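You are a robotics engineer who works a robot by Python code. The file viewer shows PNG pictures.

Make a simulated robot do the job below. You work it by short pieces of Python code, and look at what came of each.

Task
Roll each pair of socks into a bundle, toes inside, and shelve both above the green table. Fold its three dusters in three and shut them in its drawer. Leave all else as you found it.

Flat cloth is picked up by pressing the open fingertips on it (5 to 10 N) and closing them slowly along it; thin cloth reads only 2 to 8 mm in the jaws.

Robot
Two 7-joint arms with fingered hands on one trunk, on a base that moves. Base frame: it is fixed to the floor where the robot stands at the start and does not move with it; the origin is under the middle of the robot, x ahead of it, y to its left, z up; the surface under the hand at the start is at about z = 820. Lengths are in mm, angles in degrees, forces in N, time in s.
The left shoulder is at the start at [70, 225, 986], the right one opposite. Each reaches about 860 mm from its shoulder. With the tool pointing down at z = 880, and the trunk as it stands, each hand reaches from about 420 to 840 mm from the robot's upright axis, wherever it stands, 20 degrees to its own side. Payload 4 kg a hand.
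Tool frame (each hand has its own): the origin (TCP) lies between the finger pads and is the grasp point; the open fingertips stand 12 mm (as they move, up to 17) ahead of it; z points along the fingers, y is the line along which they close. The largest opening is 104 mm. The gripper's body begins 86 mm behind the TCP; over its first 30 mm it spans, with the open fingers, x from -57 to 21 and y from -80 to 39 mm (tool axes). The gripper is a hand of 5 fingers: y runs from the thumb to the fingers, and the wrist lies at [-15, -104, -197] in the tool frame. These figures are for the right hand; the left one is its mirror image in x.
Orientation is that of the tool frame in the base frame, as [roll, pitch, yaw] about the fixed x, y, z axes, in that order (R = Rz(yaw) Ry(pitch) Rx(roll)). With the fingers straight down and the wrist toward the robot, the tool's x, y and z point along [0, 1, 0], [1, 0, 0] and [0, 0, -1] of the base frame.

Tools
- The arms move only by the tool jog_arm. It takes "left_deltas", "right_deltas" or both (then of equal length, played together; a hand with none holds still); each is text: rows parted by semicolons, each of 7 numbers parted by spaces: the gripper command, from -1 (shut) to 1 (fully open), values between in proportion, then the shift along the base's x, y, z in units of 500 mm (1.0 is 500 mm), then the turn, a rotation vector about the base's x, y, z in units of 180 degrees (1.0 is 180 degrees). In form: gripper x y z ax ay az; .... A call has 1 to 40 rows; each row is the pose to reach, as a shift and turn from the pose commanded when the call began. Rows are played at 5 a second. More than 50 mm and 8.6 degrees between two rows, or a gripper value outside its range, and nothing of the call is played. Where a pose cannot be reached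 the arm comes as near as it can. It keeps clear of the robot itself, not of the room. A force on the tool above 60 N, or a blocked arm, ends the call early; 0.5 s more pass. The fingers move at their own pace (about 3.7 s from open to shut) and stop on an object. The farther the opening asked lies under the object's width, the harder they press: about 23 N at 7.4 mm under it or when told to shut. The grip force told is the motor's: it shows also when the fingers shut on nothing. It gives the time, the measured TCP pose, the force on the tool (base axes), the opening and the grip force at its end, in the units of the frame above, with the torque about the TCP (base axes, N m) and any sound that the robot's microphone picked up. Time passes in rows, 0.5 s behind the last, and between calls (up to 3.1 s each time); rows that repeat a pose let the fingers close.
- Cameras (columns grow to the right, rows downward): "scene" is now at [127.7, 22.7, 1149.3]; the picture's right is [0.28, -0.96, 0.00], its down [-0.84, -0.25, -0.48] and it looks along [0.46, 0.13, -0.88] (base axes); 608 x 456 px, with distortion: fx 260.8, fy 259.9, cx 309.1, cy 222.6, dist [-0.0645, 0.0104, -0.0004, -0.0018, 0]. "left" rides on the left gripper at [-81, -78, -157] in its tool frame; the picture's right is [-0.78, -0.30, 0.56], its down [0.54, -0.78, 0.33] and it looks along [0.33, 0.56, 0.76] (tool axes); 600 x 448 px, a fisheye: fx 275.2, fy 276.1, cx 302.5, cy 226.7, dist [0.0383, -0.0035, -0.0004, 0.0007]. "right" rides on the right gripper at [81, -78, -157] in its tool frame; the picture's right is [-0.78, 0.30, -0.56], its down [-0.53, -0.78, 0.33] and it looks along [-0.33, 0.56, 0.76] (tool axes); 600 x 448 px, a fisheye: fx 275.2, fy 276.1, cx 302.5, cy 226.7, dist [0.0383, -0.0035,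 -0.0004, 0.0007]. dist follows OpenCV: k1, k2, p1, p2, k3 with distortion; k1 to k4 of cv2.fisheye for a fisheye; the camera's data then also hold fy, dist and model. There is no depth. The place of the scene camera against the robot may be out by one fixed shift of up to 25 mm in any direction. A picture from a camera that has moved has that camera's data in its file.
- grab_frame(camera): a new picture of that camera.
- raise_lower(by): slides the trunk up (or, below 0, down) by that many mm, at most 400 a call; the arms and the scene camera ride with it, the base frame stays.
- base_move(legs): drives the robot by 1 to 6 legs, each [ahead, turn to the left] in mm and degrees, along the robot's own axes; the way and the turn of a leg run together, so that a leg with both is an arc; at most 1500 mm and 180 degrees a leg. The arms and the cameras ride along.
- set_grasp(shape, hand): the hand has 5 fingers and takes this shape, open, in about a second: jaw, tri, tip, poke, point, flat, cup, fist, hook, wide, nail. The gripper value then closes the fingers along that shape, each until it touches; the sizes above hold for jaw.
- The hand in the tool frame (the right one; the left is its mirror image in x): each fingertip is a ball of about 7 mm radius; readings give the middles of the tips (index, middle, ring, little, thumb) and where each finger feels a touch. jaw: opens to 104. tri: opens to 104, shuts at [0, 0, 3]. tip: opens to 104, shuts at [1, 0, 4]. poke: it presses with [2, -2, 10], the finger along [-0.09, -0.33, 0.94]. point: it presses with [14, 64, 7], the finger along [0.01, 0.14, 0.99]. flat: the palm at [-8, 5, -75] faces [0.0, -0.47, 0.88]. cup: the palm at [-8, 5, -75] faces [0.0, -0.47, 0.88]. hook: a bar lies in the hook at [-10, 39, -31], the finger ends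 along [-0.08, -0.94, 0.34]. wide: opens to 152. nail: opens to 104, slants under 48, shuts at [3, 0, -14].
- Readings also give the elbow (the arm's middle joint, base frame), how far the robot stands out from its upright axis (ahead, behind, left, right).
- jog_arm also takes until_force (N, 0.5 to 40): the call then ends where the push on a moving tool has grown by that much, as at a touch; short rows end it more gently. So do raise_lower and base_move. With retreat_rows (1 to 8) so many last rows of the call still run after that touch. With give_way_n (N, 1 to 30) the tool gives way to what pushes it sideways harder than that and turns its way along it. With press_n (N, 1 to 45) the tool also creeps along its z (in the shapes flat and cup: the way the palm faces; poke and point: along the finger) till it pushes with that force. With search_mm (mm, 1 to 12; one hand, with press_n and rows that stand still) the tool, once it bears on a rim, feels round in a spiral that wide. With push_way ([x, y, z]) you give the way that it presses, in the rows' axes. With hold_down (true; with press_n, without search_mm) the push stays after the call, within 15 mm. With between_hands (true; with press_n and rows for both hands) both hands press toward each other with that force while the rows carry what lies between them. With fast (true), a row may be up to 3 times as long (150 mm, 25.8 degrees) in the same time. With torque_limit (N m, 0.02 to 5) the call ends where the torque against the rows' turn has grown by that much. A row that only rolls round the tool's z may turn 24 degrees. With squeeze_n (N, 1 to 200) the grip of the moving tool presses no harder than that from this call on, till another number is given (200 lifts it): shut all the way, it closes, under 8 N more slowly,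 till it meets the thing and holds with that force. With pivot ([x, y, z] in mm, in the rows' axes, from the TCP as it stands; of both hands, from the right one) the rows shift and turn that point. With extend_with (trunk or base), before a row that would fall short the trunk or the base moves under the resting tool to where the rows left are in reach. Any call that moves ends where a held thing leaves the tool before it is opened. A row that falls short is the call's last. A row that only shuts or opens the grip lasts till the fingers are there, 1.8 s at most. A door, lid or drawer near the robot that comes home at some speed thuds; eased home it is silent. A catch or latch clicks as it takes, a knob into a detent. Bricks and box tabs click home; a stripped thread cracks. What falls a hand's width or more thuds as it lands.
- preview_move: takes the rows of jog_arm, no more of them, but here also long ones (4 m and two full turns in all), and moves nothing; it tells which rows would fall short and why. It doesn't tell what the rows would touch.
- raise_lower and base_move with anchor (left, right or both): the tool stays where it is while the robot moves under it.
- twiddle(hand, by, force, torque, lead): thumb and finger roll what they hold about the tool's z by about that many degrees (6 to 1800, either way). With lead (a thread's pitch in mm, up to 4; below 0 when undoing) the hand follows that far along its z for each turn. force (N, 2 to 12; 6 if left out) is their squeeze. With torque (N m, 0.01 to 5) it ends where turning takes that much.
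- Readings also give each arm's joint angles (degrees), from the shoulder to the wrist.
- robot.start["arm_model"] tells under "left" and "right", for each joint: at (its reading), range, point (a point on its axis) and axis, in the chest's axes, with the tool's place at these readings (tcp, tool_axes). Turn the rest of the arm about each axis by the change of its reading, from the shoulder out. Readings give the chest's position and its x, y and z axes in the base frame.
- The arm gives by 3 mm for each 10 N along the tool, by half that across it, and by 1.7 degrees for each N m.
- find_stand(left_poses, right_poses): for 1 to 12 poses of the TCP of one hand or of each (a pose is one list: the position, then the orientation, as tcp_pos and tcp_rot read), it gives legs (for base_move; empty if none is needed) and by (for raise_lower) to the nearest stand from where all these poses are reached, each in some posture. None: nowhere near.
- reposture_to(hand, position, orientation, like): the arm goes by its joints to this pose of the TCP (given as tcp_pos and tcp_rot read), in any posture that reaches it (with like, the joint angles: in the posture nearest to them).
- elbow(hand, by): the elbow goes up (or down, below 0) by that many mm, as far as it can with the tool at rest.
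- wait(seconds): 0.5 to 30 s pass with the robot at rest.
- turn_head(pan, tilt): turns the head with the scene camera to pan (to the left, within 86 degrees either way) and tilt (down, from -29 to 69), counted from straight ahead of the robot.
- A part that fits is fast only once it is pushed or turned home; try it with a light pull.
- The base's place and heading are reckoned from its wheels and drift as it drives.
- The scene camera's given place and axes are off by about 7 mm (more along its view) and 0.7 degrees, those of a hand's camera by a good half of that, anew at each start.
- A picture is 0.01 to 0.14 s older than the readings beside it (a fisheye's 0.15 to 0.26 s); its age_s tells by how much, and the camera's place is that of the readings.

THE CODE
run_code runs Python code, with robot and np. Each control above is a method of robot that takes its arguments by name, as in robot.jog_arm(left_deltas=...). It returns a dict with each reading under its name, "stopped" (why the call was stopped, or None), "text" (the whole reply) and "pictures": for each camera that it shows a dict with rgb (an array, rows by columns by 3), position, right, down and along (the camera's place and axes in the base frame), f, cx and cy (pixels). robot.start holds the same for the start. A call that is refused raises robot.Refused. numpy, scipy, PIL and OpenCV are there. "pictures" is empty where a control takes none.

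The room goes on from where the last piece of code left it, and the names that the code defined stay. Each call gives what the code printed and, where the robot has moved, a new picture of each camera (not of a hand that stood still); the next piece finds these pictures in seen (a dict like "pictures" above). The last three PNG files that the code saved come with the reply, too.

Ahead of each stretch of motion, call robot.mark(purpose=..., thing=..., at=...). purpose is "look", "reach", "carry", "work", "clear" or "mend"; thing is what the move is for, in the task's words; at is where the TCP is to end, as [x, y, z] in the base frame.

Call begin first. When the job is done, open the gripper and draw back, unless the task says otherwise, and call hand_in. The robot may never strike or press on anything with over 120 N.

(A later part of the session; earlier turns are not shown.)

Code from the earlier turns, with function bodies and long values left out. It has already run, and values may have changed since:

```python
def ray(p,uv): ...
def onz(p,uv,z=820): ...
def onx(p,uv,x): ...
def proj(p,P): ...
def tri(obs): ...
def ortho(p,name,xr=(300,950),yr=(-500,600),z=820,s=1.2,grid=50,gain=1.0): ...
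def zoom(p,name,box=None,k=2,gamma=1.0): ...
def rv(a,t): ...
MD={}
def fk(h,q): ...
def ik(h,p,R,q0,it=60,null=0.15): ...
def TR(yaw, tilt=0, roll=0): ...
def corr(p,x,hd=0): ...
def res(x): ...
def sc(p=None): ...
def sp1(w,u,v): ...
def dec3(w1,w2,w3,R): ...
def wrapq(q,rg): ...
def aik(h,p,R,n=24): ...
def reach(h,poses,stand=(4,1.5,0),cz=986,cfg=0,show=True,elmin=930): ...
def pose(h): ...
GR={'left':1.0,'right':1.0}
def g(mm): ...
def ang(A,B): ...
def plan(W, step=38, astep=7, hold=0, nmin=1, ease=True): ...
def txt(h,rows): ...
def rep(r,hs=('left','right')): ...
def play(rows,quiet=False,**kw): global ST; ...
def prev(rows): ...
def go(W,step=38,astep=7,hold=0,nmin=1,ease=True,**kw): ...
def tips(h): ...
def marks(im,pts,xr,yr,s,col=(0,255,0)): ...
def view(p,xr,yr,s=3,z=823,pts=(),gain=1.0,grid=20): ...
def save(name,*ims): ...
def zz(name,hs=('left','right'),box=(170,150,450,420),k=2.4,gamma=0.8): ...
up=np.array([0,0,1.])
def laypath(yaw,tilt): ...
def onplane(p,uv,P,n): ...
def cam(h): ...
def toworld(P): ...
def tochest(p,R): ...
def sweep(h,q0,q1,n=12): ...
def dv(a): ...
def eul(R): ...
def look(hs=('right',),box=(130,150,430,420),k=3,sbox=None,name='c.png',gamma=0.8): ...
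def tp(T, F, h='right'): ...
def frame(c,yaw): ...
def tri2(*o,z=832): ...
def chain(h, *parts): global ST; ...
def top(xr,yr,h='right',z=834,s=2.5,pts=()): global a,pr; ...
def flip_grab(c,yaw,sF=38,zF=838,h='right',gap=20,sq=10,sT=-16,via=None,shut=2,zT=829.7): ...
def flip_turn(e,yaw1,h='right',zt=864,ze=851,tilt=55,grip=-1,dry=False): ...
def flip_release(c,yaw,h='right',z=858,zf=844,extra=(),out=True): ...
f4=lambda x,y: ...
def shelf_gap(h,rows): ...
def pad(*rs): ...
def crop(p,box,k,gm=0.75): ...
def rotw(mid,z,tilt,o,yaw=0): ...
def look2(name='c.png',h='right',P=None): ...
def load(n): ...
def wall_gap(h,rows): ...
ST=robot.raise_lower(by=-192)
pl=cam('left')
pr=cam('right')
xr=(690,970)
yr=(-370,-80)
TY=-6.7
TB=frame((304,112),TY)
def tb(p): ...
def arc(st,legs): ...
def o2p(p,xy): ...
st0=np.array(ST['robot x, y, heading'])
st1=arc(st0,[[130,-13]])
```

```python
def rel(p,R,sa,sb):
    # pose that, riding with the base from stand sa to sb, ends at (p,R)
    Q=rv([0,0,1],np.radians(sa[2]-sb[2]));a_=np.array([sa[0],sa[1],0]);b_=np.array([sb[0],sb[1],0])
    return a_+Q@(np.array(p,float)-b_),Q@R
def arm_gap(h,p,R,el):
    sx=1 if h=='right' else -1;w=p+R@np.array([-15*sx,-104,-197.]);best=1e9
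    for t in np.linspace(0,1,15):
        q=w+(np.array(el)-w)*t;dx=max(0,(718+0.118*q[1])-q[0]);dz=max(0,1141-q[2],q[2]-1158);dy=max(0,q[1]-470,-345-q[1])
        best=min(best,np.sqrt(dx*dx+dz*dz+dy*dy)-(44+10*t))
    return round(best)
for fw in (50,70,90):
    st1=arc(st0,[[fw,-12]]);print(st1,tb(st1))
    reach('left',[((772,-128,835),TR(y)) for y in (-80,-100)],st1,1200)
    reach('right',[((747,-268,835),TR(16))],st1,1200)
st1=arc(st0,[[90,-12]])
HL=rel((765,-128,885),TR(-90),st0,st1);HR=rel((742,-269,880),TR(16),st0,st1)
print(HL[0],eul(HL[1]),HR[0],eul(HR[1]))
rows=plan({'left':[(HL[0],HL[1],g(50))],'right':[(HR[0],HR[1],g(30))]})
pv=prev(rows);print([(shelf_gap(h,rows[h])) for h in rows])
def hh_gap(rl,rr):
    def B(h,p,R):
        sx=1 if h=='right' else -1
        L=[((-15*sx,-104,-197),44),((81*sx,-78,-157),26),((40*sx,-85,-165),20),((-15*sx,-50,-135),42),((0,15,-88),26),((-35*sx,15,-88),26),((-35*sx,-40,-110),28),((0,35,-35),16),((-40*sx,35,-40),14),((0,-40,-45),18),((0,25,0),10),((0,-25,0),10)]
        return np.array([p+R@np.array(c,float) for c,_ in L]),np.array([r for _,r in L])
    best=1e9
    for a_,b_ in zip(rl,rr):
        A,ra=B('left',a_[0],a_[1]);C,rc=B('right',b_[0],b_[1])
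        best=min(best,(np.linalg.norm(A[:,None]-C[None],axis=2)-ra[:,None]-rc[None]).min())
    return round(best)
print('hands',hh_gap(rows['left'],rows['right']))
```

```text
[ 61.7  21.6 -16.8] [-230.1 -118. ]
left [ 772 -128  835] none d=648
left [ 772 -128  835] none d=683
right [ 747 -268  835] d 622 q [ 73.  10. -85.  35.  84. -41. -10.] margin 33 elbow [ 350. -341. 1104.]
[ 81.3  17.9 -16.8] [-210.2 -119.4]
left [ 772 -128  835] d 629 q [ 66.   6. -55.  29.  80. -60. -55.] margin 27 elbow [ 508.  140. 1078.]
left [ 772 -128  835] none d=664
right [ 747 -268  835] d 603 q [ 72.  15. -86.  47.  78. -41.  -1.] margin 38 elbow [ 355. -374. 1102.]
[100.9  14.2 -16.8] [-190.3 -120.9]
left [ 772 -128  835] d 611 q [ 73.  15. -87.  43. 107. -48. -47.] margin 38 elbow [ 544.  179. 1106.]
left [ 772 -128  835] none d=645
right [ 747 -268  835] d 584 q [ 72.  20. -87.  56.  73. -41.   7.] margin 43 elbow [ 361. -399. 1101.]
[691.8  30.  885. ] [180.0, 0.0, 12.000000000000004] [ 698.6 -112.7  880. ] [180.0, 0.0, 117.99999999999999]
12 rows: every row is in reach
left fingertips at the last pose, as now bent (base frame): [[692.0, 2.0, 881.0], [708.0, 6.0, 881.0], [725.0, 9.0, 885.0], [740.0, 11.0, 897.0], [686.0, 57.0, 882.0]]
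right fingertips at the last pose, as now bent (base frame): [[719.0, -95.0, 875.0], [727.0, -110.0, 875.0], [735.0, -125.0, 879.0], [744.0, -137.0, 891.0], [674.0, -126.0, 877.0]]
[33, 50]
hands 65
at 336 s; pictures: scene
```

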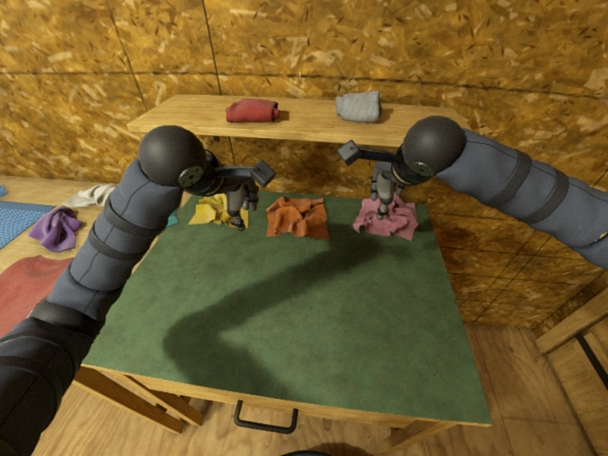

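```python
leg=[110,-14];st1=arc(st0,[leg])
HL=rel((762,-128,880),TR(-90),st0,st1);HR=rel((742,-269,872),TR(16),st0,st1)
robot.mark(purpose='reach',thing='pink duster',at=[742,-269,872])
rows=plan({'left':[(HL[0],HL[1],g(50))],'right':[(HR[0],HR[1],g(30))]})
print([(shelf_gap(h,rows[h])) for h in rows],hh_gap(rows['left'],rows['right']))
r=play(rows)
gaps=[]
for h in ('left','right'):
    p,R=pose(h);p2,R2=rel(p,R,st1,st0);e2,_=rel(ST[h+'_elbow'],R,st1,st0)
    gaps+=[shelf_gap(h,[(p2,R2,0)]),arm_gap(h,p2,R2,e2)];print(h,p2.round(),e2.round(),gaps)
if min(gaps)>12 and not r['stopped']:
    ST=robot.base_move(legs=[leg]);rep(ST);print(ST['robot x, y, heading'])
    pl=cam('left');pr=cam('right');xr=(690,850);yr=(-330,-80)
    save('a.png',view(pl,xr,yr,s=3.6,z=821,grid=20,gain=1.2),view(pr,xr,yr,s=3.6,z=821,grid=20))
    save('b.png',crop(pl,(130,130,470,420),2.6),crop(pr,(130,130,470,420),2.6))
```

```text
[57, 56] 66
t 339.1 stopped: None
  left [668.7, 53.0, 879.9] [-180.0, 0.1, 14.1] F [-0.2, 1.3, -0.6] open 49.0 gf 0.1 q [ 57.  14. -41.  57.  68. -75. -48.]
  right [683.2, -88.1, 871.2] [179.8, 0.0, 120.0] F [-1.1, 0.1, 0.6] open 29.6 gf 0.0 q [ 70.  23. -79.  67.  65. -49.  11.]
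  > left joints allow a turn about the tool's z of: [30.0, -160.0]
  > right joints allow a turn about the tool's z of: [110.0, -50.0]
left [ 762. -129.  880.] [ 543.  176. 1037.] [20, 20]
right [ 742. -269.  871.] [ 355. -421. 1097.] [20, 20, 37, 37]
t 340.7 stopped: None
  left [762.1, -126.7, 878.4] [179.9, 0.1, 0.0] F [-0.9, 1.1, -1.2] open 49.0 gf 0.0 q [ 57.  14. -41.  57.  68. -75. -49.]
  right [742.0, -267.9, 870.1] [180.0, -0.1, 106.1] F [0.3, -0.2, 1.3] open 29.6 gf 0.1 q [ 70.  23. -78.  67.  65. -49.  11.]
[117.8, 15.2, -18.7]
at 341 s; pictures: scene, right, left, a.png, b.png
```

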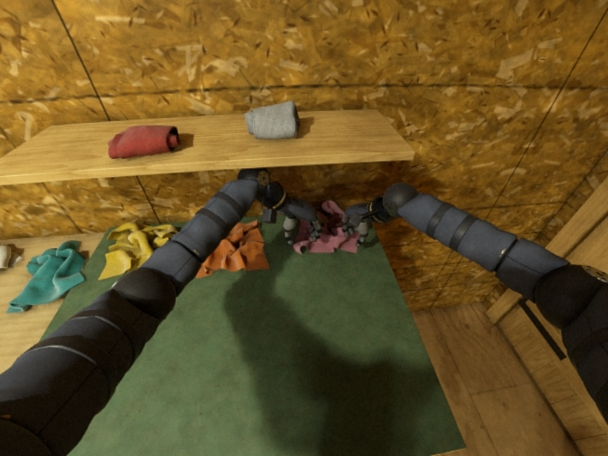

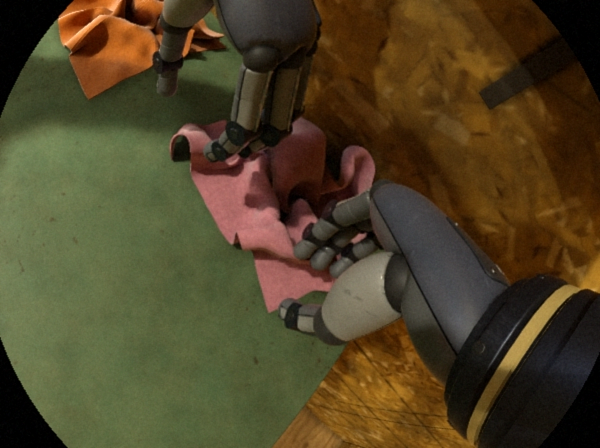

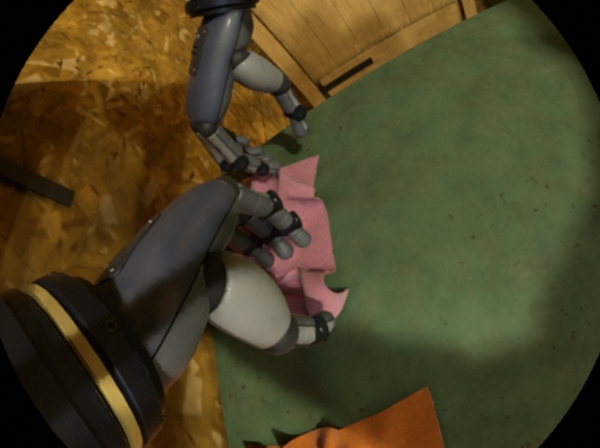

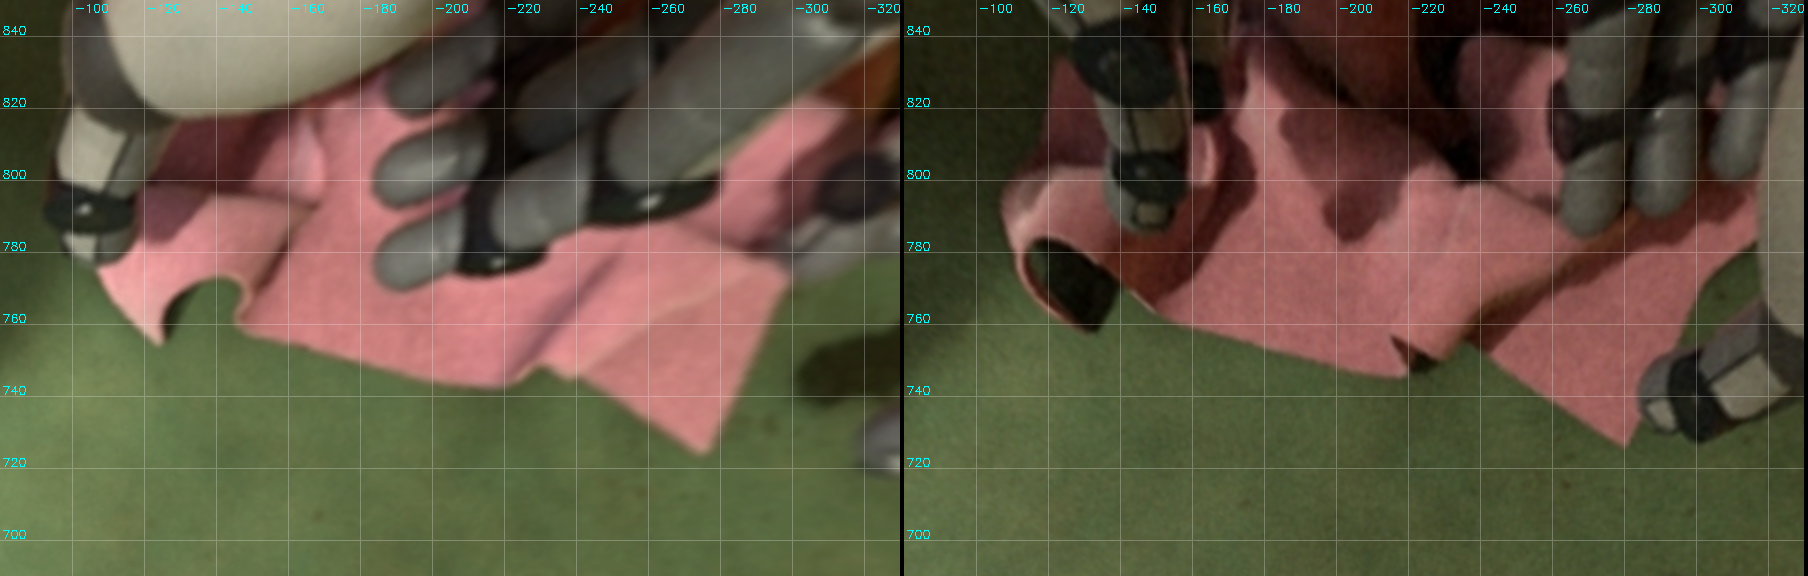

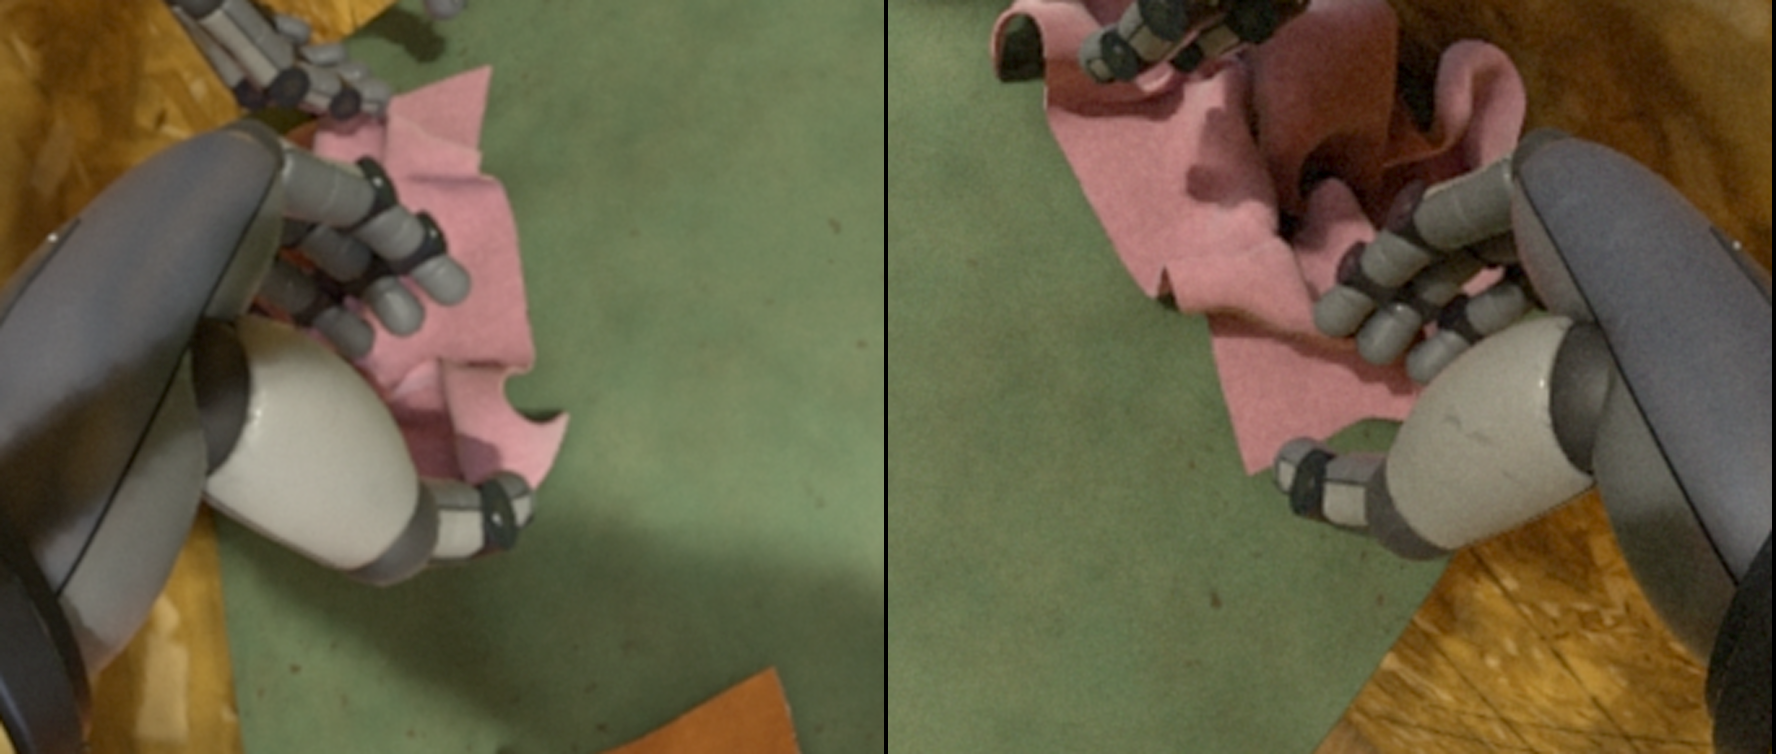

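```python
def pinch(hs,press=7,n=6,keep='fingers',squeeze=200,still=3):
    W={}
    r=play({h:[pose(h)+(GR[h],)]*still for h in hs},press_n=press,squeeze_n=squeeze)
    if r['stopped']: return r
    rows={}
    for h in hs:
        p,R=pose(h);o=ST[h+'_opening'];k=keep[h] if isinstance(keep,dict) else keep
        s={'fingers':1,'thumb':-1,'mid':0}[k]*(o-3)/2;d=R[:,1].copy();d[2]=0;d/=np.linalg.norm(d)
        rows[h]=[(p+d*s*min(1,(i+1)/n),R,GR[h]+(-1-GR[h])*min(1,(i+1)/n)) for i in range(n+2)]
    return play(rows,press_n=press)
robot.mark(purpose='reach',thing='pink duster',at=[754,-280,836])
rows=plan({'left':[((769,-127.5,858),TR(-98),g(44)),((770,-127.5,836.5),TR(-100),g(44))],'right':[((753,-279,852),TR(-1),g(28)),((754,-280,836.5),TR(-3),g(28))]},step=14,astep=5)
pv=prev(rows);print(hh_gap(rows['left'],rows['right']))
if 'every row' in pv['text']:
    r=play(rows)
    print(tips('left').round(),tips('right').round())
    look(('left','right'),box=(150,170,420,400),k=3.3,name='b.png')
```

```text
7 rows: every row is in reach
left fingertips at the last pose, as now bent (base frame): [[757.0, -157.0, 834.0], [774.0, -160.0, 834.0], [791.0, -163.0, 838.0], [805.0, -168.0, 850.0], [775.0, -94.0, 835.0]]
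right fingertips at the last pose, as now bent (base frame): [[775.0, -274.0, 834.0], [774.0, -291.0, 834.0], [774.0, -308.0, 838.0], [776.0, -323.0, 850.0], [729.0, -278.0, 835.0]]
69
t 342.5 stopped: None
  left [769.2, -126.9, 837.3] [179.8, -0.2, -9.9] F [0.3, 0.4, -1.2] open 44.5 gf 0.3 q [ 60.   8. -40.  40.  72. -75. -69.]
  right [752.9, -279.3, 837.7] [-179.8, 0.1, 86.9] F [-0.6, -0.5, 1.2] open 28.1 gf 0.1 q [ 67.  19. -80.  63.  48. -52.  37.]
  > left joints allow a turn about the tool's z of: [10.0, -160.0]
  > right joints allow a turn about the tool's z of: [80.0, -60.0]
[[ 759. -155.  834.]
 [ 774. -158.  834.]
 [ 792. -162.  838.]
 [ 807. -165.  849.]
 [ 774.  -98.  834.]] [[ 775. -274.  833.]
 [ 773. -291.  833.]
 [ 774. -307.  837.]
 [ 775. -323.  849.]
 [ 730. -278.  834.]]
at 343 s; pictures: scene, right, left, b.png
```

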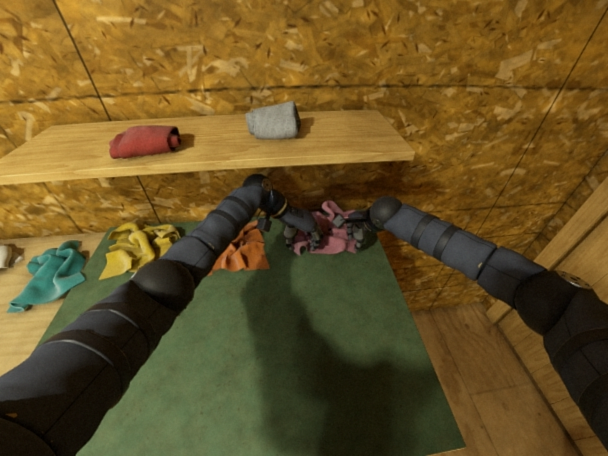

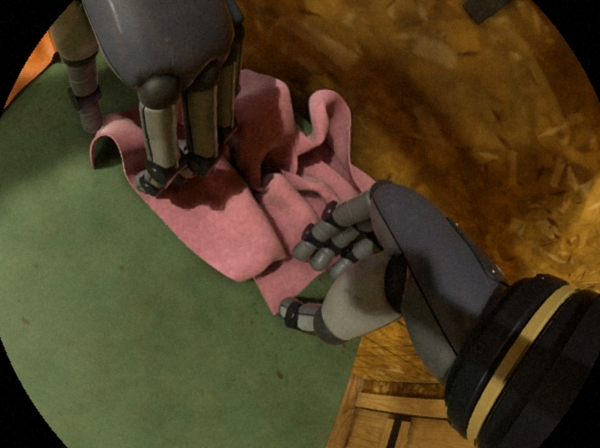

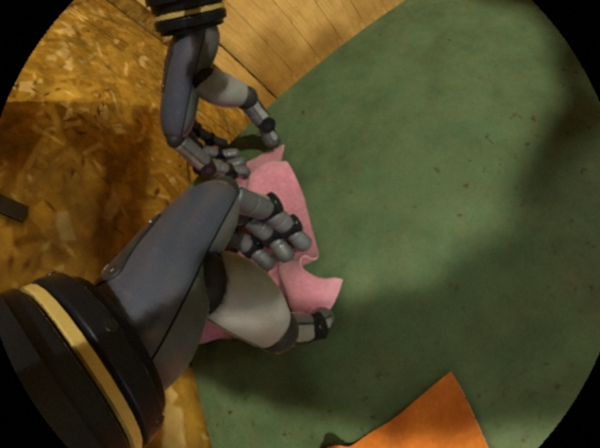

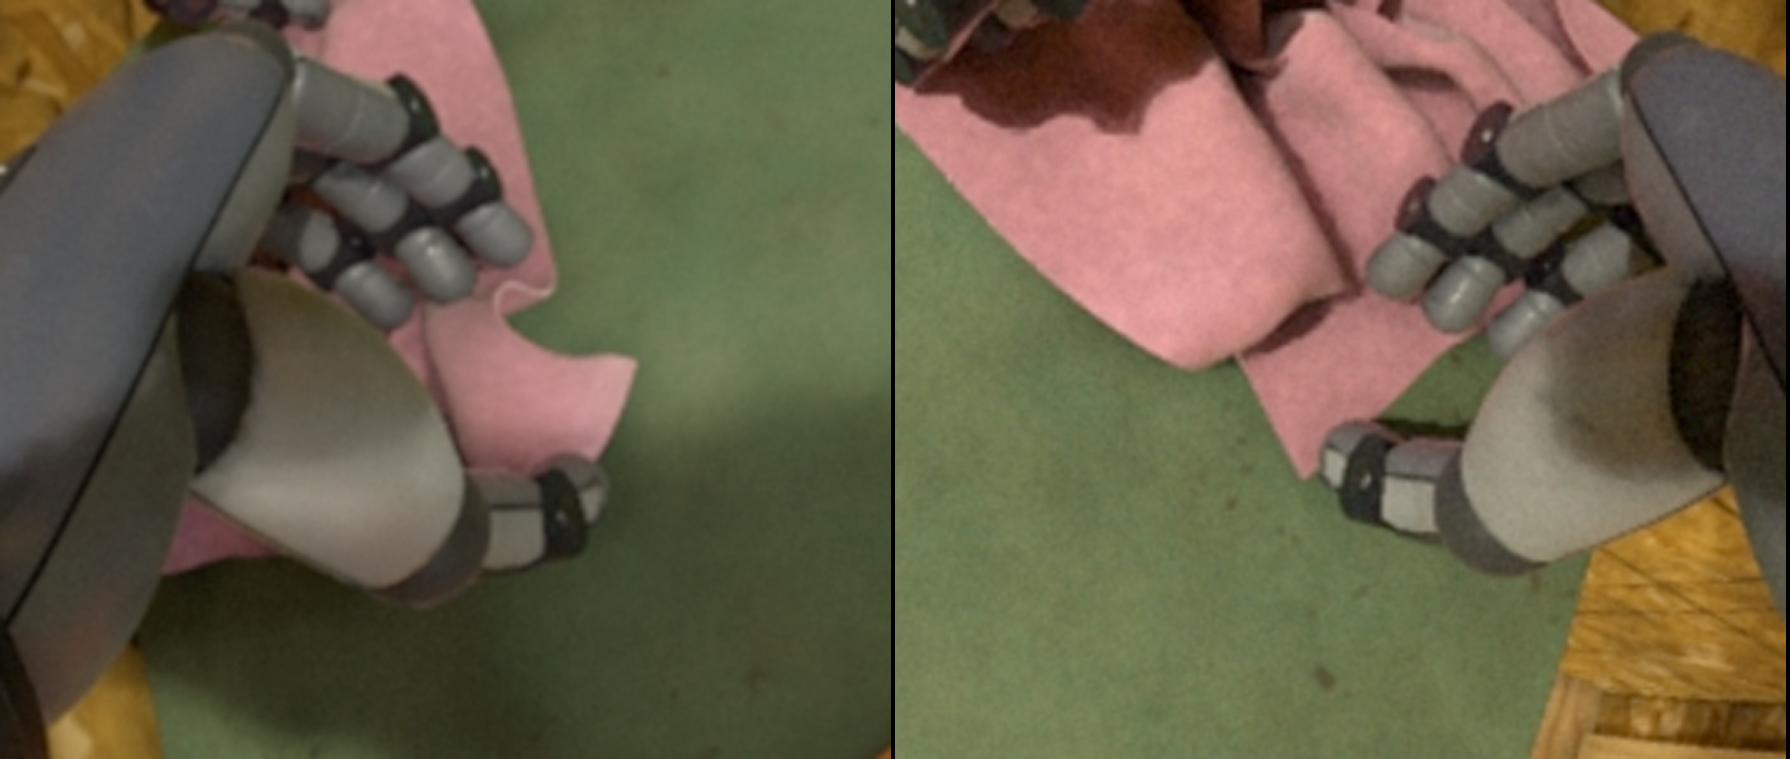

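```python
pl=cam('left');pr=cam('right');xr=(700,830);yr=(-330,-80)
pts=[tuple(t[:2]) for h in ('left','right') for t in tips(h)]
save('a.png',view(pl,xr,yr,s=3.6,z=821,grid=20,gain=1.2,pts=pts),view(pr,xr,yr,s=3.6,z=821,grid=20,pts=pts))
save('b.png',crop(pl,(240,120,360,350),4),crop(pr,(60,90,330,330),4))
```

```text
at 343 s; pictures: a.png, b.png
```

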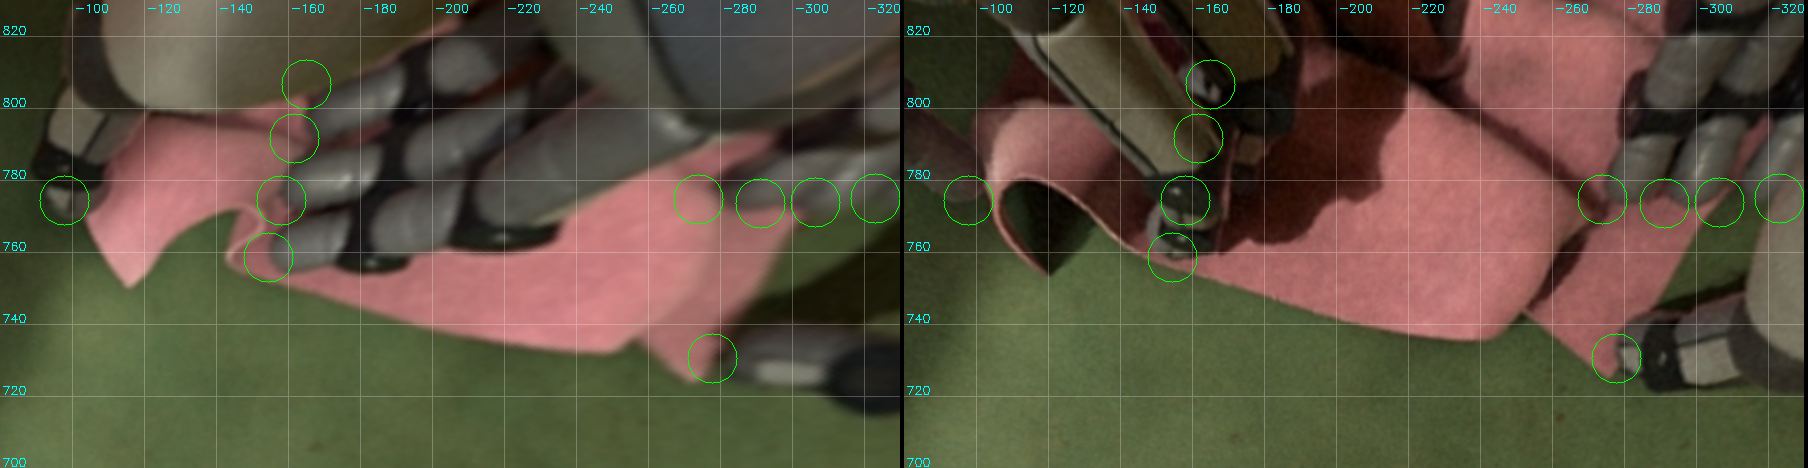

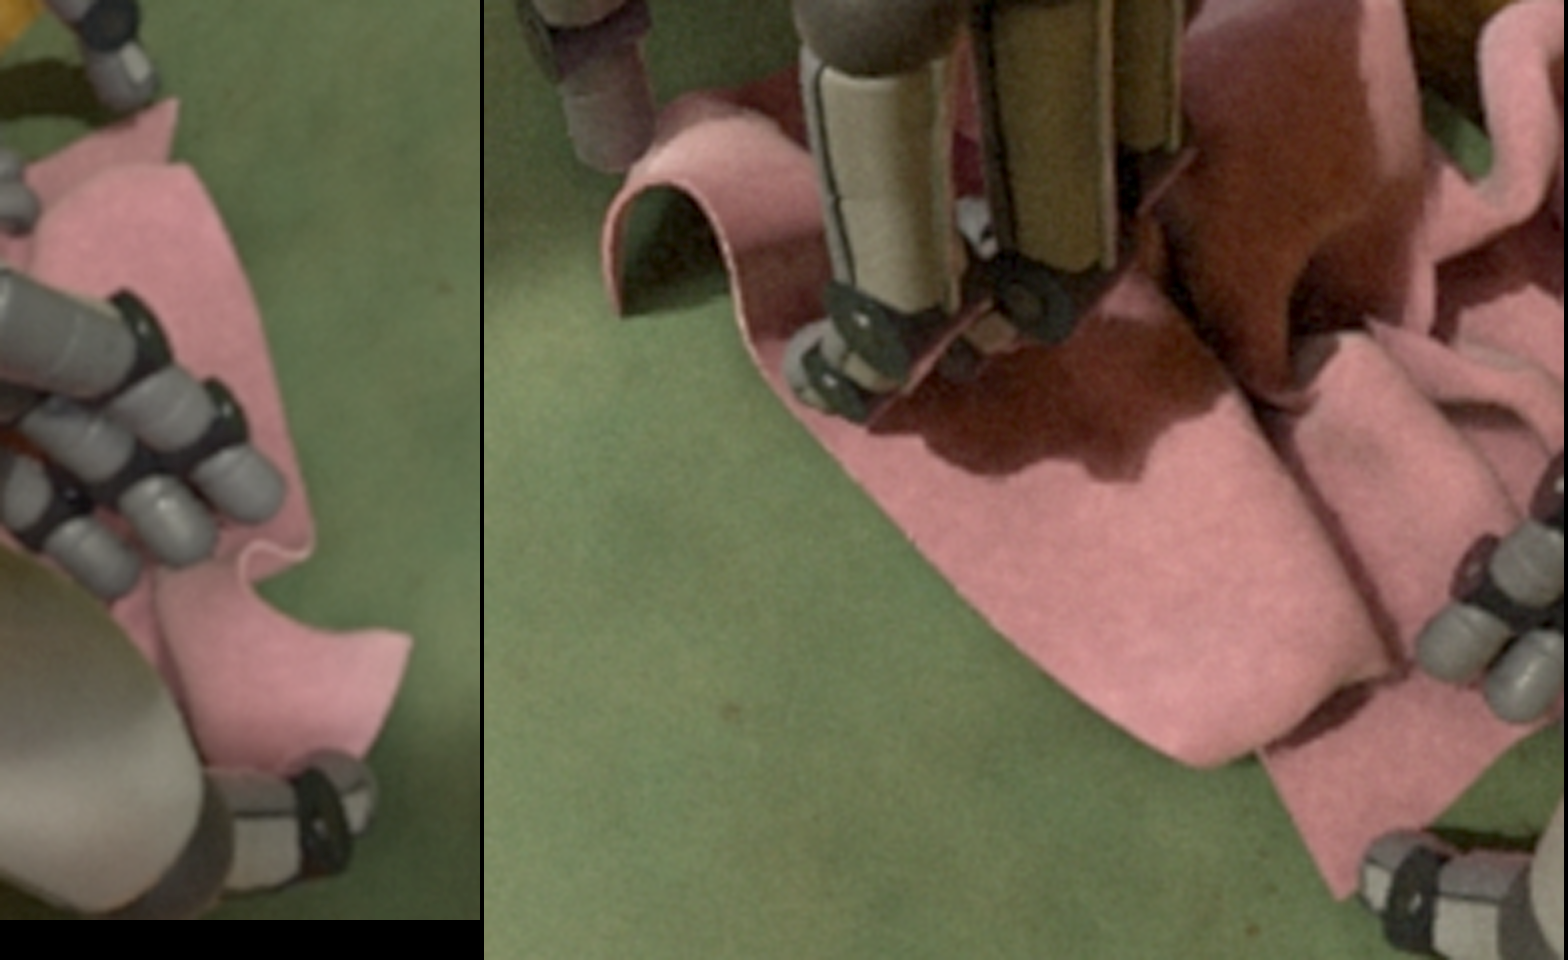

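```python
def pinch(hs,press=7,n=6,keep='fingers',squeeze=200,still=3,shift={}):
    r=play({h:[(pose(h)[0]+np.array(shift.get(h,(0,0,0))),pose(h)[1],GR[h])]*still for h in hs},press_n=press,squeeze_n=squeeze)
    if r['stopped']: return r
    rows={}
    for h in hs:
        p,R=pose(h);o=ST[h+'_opening'];k=keep[h] if isinstance(keep,dict) else keep
        s={'fingers':1,'thumb':-1,'mid':0}[k]*(o-3)/2;d=R[:,1].copy();d[2]=0;d/=np.linalg.norm(d)
        rows[h]=[(p+d*s*min(1,(i+1)/n),R,GR[h]+(-1-GR[h])*min(1,(i+1)/n)) for i in range(n+2)]
    return play(rows,press_n=press)
robot.mark(purpose='reach',thing='pink duster',at=[768,-280,833])
r=pinch(('left','right'),n=7,still=4,shift={'right':(3,0.5,0)})
print(r['text'])
pl=cam('left');pr=cam('right')
save('b.png',crop(pl,(220,120,380,350),4),crop(pr,(60,90,360,330),3.8))
```

```text
t 344.0 stopped: None
  left [769.6, -127.5, 832.3] [179.3, -0.4, -9.8] F [1.8, 1.0, 7.8] open 43.3 gf 0.1 q [ 60.   8. -40.  38.  72. -74. -70.]
  right [756.0, -278.7, 833.2] [179.9, 0.1, 86.9] F [0.6, -0.3, 5.1] open 28.1 gf 0.1 q [ 67.  18. -79.  62.  48. -50.  36.]
  > left_mean force: [0.74, 1.28, 4.25]
  > right_mean force: [-0.01, -0.7, 3.6]
  > left joints allow a turn about the tool's z of: [10.0, -160.0]
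  > right joints allow a turn about the tool's z of: [80.0, -50.0]
t 346.1 stopped: stopped in row 8 (right hand): the held thing left the tool; the commanded pose is now the measured one
  left [766.1, -144.5, 832.6] [179.2, -0.4, -9.8] F [-1.6, 1.8, 2.8] open 6.8 gf 23.2 q [ 61.   6. -40.  36.  72. -73. -70.]
  right [766.4, -279.0, 833.1] [179.8, 0.0, 86.9] F [0.0, -0.5, 5.0] open 0.0 gf 0.0 q [ 67.  16. -79.  58.  49. -49.  34.]
  > left joints allow a turn about the tool's z of: [10.0, -150.0]
  > right joints allow a turn about the tool's z of: [70.0, -50.0]
  > stopped in row 8 (right hand): the held thing left the tool; the commanded pose is now the measured one
time_s: 346.1
left_tcp_pos: [766.1, -144.5, 832.6]
left_tcp_rot: [179.2, -0.4, -9.8]
left_ft_force: [-1.6, 1.8, 2.8]
left_ft_torque: [-0.5, -0.12, 0.24]
left_opening: 6.8
left_grip_force: 23.2
left_shape: jaw
left_fingertips: [[-6.9, 11.0, 3.8], [10.4, 7.7, 2.7], [28.1, 6.3, 0.4], [43.3, 8.5, -11.9], [-2.6, -0.9, -0.3]]
left_joint angles: [60.7, 5.7, -40.2, 35.5, 71.9, -73.0, -70.2]
left_elbow: [540.0, 129.0, 1052.0]
right_tcp_pos: [766.4, -279.0, 833.1]
right_tcp_rot: [179.8, 0.0, 86.9]
right_ft_force: [0.0, -0.5, 5.0]
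right_ft_torque: [-0.14, 0.01, 0.06]
right_opening: 0.0
right_grip_force: 0.0
right_shape: jaw
right_fingertips: [[5.7, 6.8, 4.2], [-11.1, 7.3, 4.9], [-27.5, 3.3, 1.1], [-43.1, 4.2, -12.0], [-0.8, -5.3, 2.8]]
right_joint angles: [67.2, 16.1, -78.9, 57.6, 49.4, -49.3, 33.8]
right_elbow: [371.0, -387.0, 1079.0]
left joints allow a turn about the tool's z of: [10.0, -150.0]
right joints allow a turn about the tool's z of: [70.0, -50.0]
trunk travel left (down, up): [-696.0, 244.0]
robot x, y, heading: [117.8, 15.2, -18.7]
stands out: [760.0, 270.0, 320.0, 370.0]
chest position: [115.2, 13.5, 1200.3]
chest axes: [[0.9479, -0.3186, 0.0014], [0.3186, 0.9479, -0.0002], [-0.0013, 0.0006, 1.0]]
head pan, tilt: [5.1, 42.0]
stopped in row 8 (right hand): the held thing left the tool; the commanded pose is now the measured one
at 348 s; pictures: scene, right, left, b.png
```

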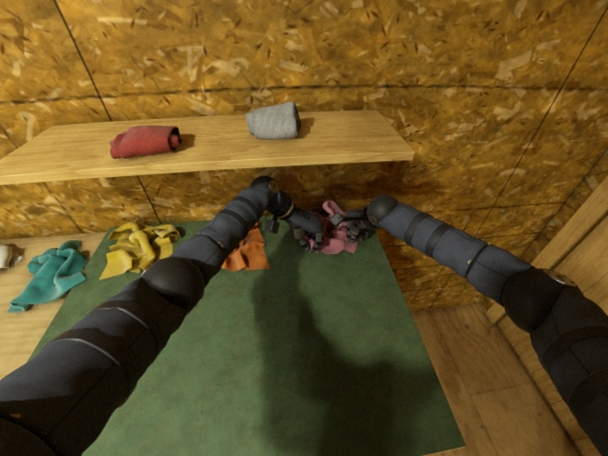

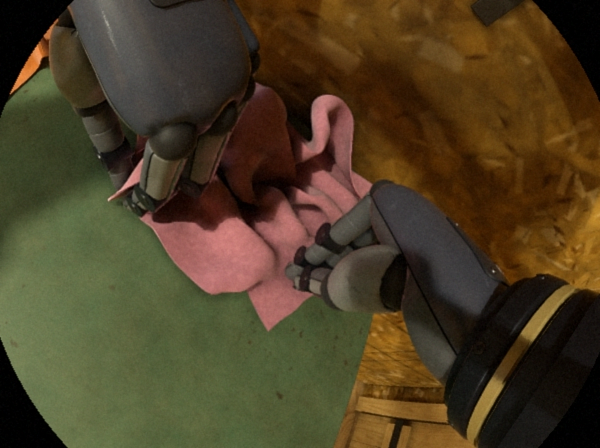

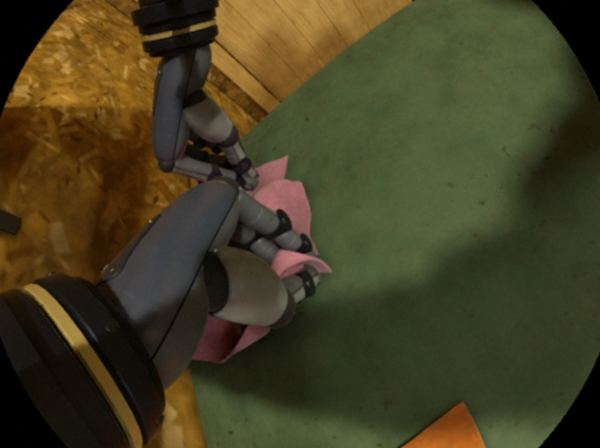

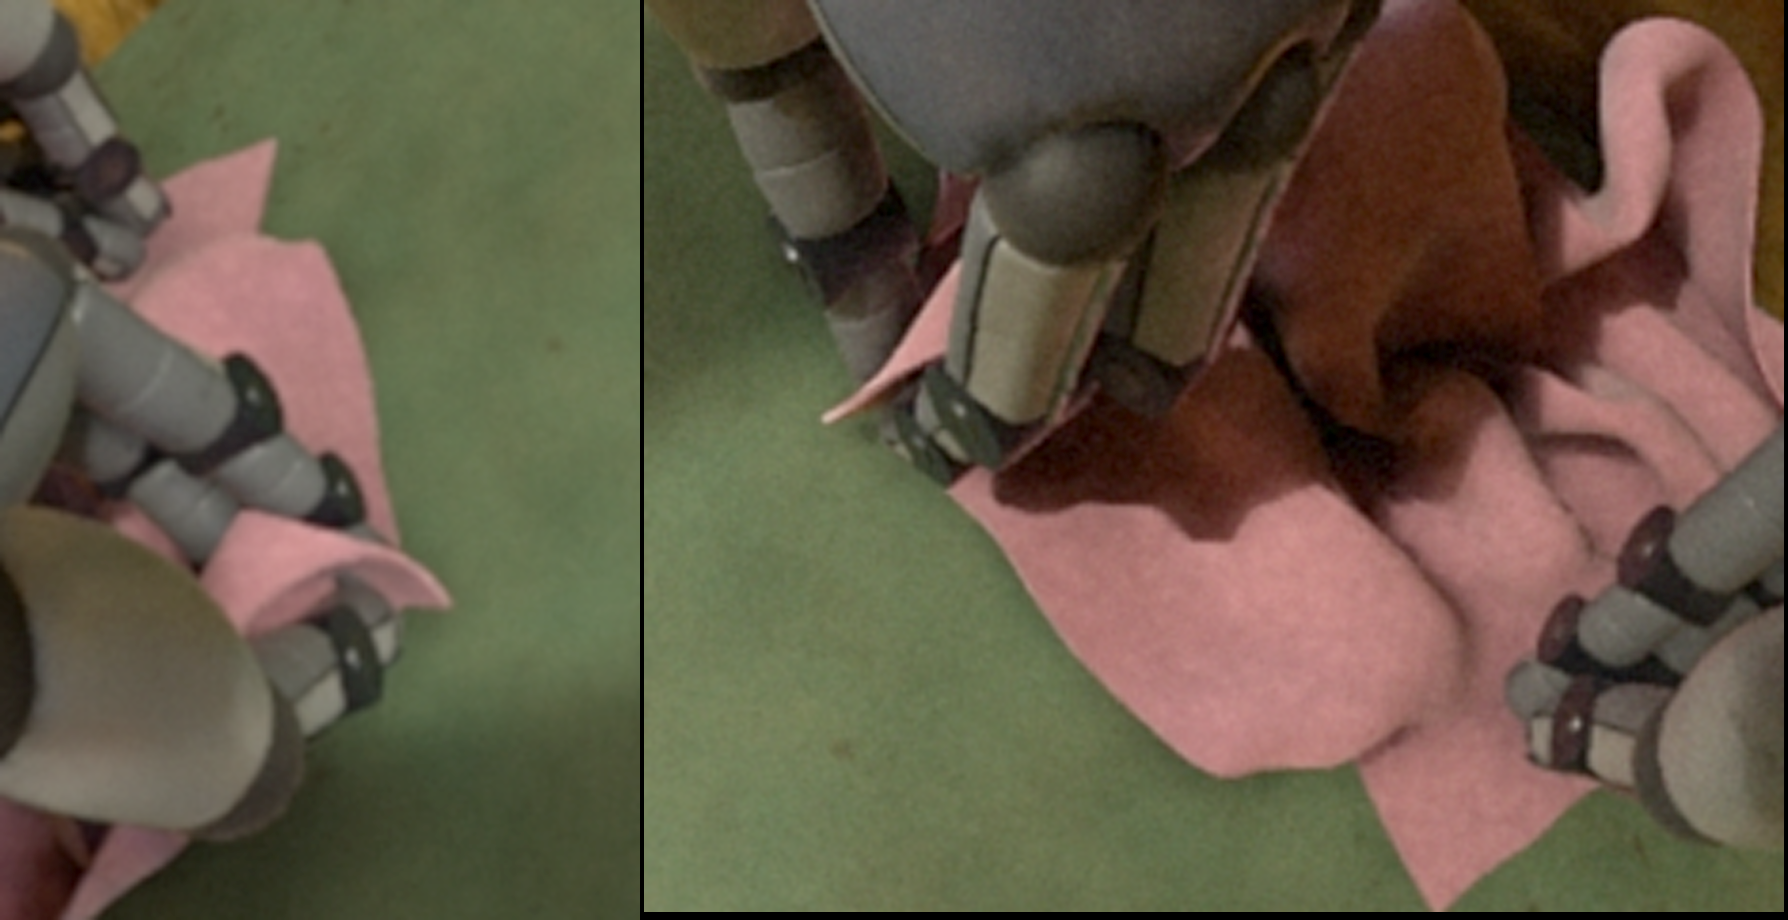

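```python
robot.mark(purpose='work',thing='pink duster',at=[748,-85,850])
GR['left']=-1;GR['right']=-1
rows=plan({'left':[((762,-135,843),TR(-98),-1),((748,-85,850),TR(-90),-1)]},step=20,astep=5)
r=play(rows)
pl=cam('left');pr=cam('right');xr=(690,830);yr=(-330,-60)
pts=[tuple(t[:2]) for h in ('left','right') for t in tips(h)]
save('a.png',view(pl,xr,yr,s=3.4,z=821,grid=20,gain=1.2,pts=pts),view(pr,xr,yr,s=3.4,z=821,grid=20,pts=pts))
save('b.png',crop(pl,(220,100,380,350),3.8),crop(pr,(40,70,360,340),3.5))
```

```text
t 349.6 stopped: None
  left [748.2, -86.7, 848.6] [-180.0, -0.1, -0.3] F [-0.1, -2.9, -2.1] open 2.3 gf 22.9 q [ 50.  19. -39.  64.  68. -75. -50.]
  > left joints allow a turn about the tool's z of: [40.0, -180.0]
at 351 s; pictures: scene, left, a.png, b.png
```

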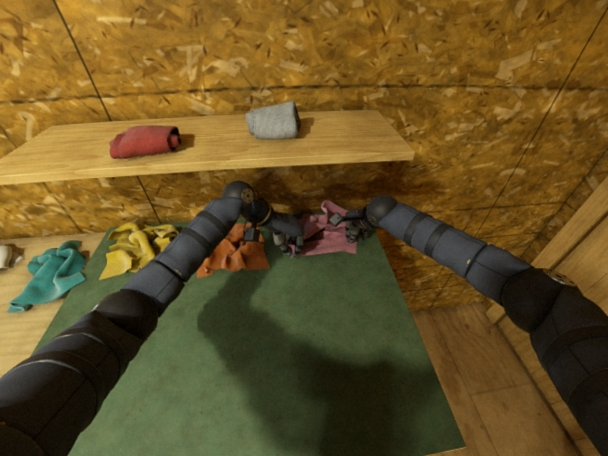

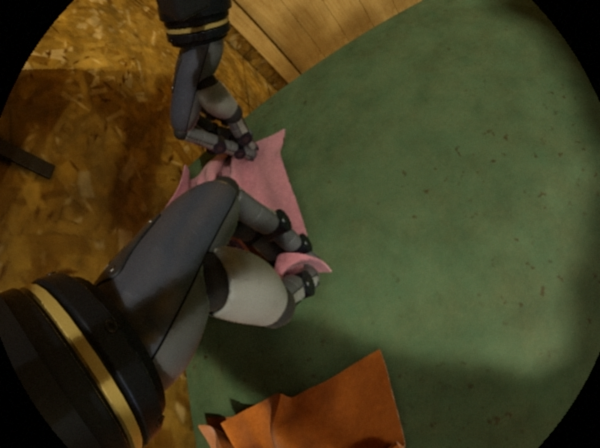

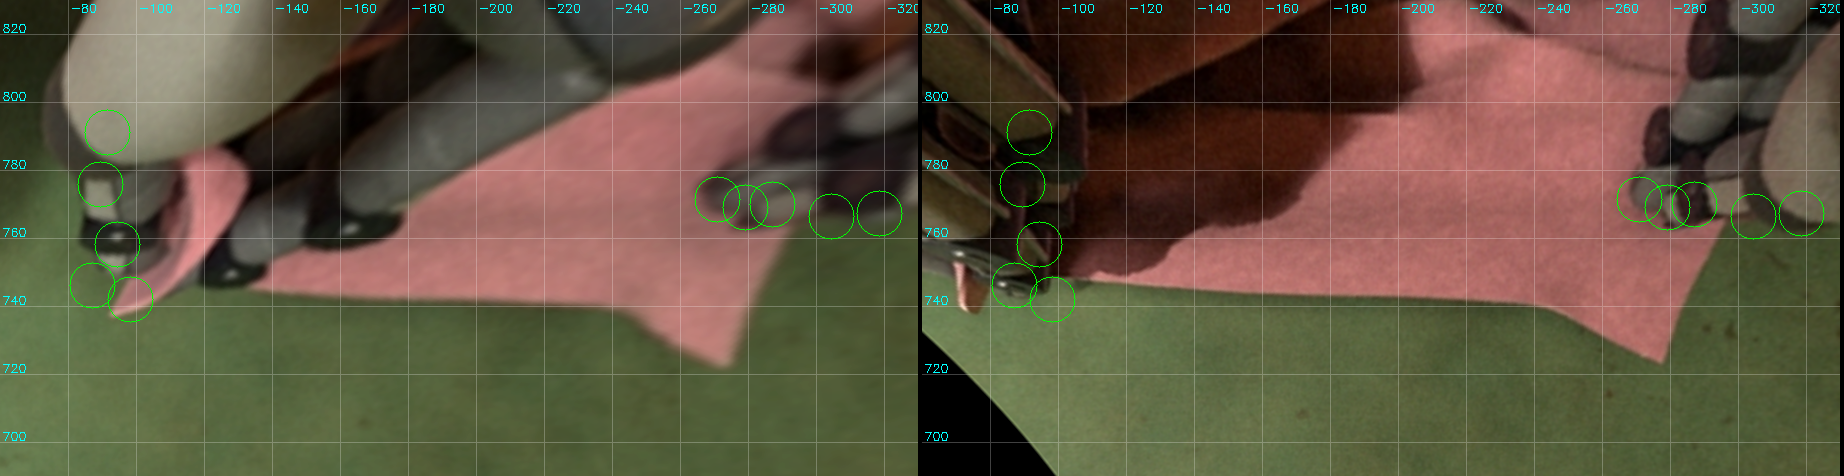

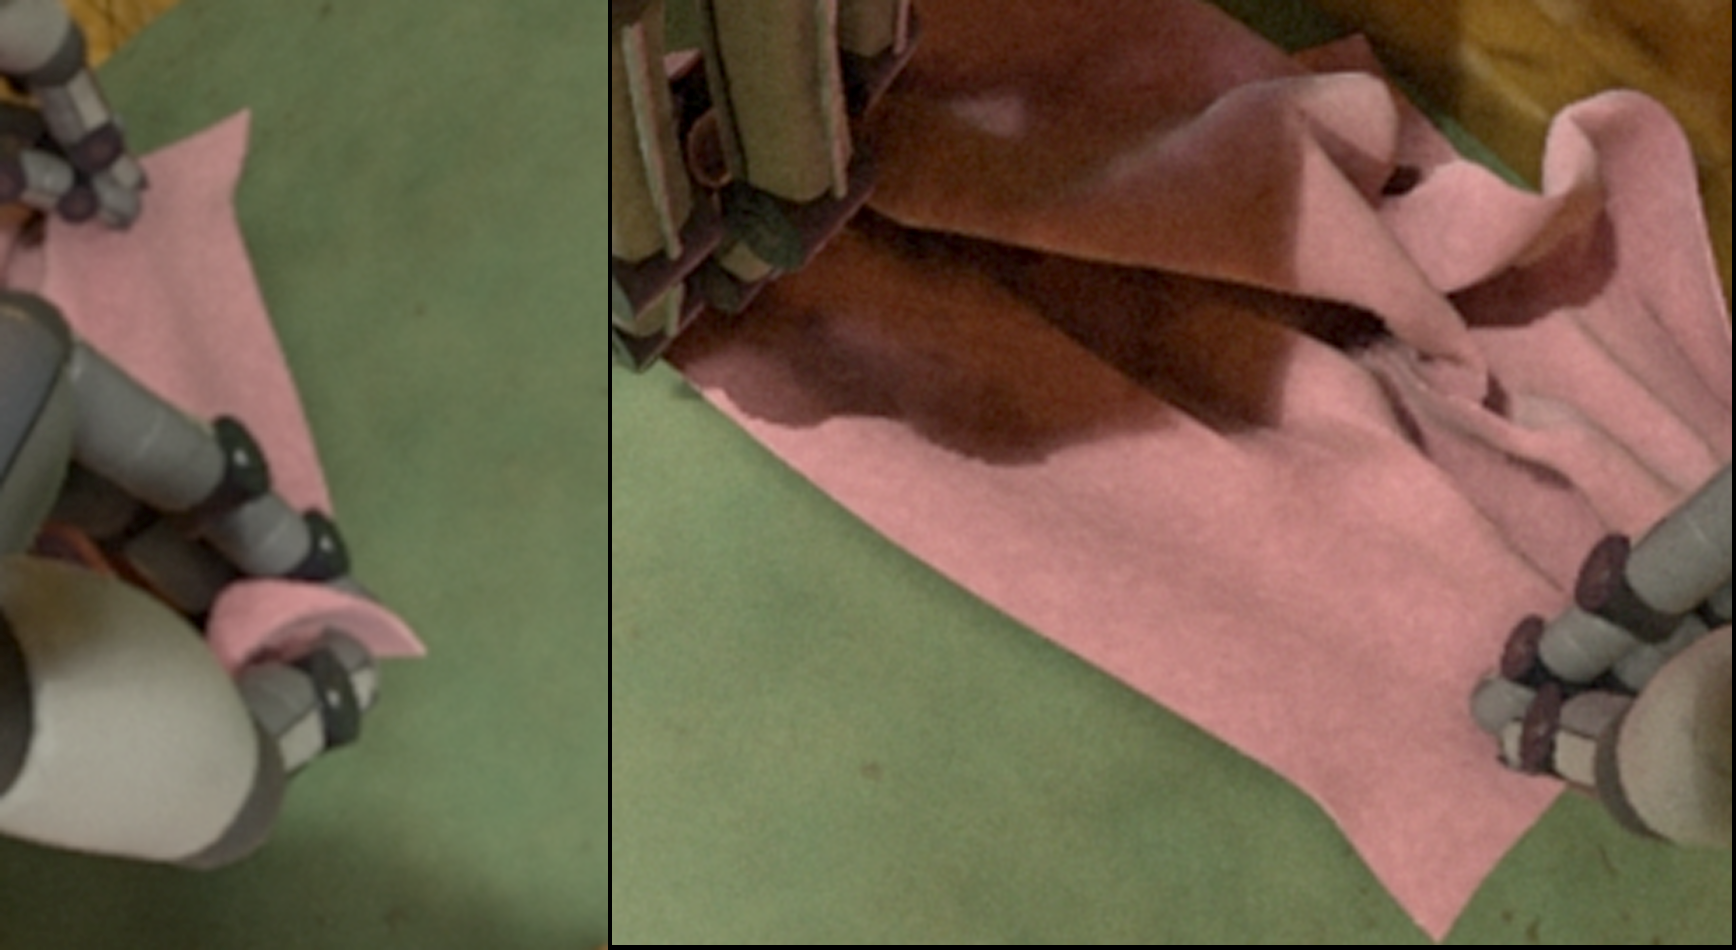

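```python
robot.mark(purpose='mend',thing='pink duster',at=[753,-268,837])
d=dv(18);tip=np.array([724,-277,0.]);T=tip+d*11+up*833.5;F=T+d*46+up*2.4
pp=tp(T,F);print(pp[0],eul(pp[1]))
rows=plan({'left':[((749,-96,843),None,-1),((749,-97,839),None,-1)],'right':[(pose('right')[0]+np.array([-3,2,9]),None,g(8)),pp]},step=12,astep=4,hold=1)
r=play(rows)
pl=cam('left');pr=cam('right');xr=(690,830);yr=(-330,-160)
pts=[tuple(t[:2]) for h in ('right',) for t in tips(h)];print(tips('right').round(1))
save('a.png',view(pl,xr,yr,s=4,z=821,grid=20,gain=1.2,pts=pts),view(pr,xr,yr,s=4,z=821,grid=20,pts=pts))
save('b.png',crop(pl,(220,100,340,250),5),crop(pr,(200,200,360,350),5))
```

```text
[ 756.2 -266.5  838.1] [177.01336300952488, 1.2722218725854067e-14, 108.00000000000003]
t 353.8 stopped: None
  left [750.1, -96.1, 837.4] [-179.8, 0.1, 0.1] F [-0.9, 3.0, -0.4] open 2.3 gf 22.5 q [ 51.  17. -39.  61.  68. -73. -51.]
  right [755.9, -269.2, 834.9] [177.1, 0.0, 107.8] F [1.0, -0.9, -0.4] open 31.9 gf 0.1 q [ 66.  20. -77.  60.  66. -43.   3.]
  > left joints allow a turn about the tool's z of: [40.0, -170.0]
  > right joints allow a turn about the tool's z of: [100.0, -40.0]
[[ 775.3 -256.7  832. ]
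 [ 781.4 -272.4  832. ]
 [ 786.  -288.3  836.4]
 [ 792.2 -302.3  848.2]
 [ 733.1 -276.9  829.9]]
at 354 s; pictures: scene, right, left, a.png, b.png
```

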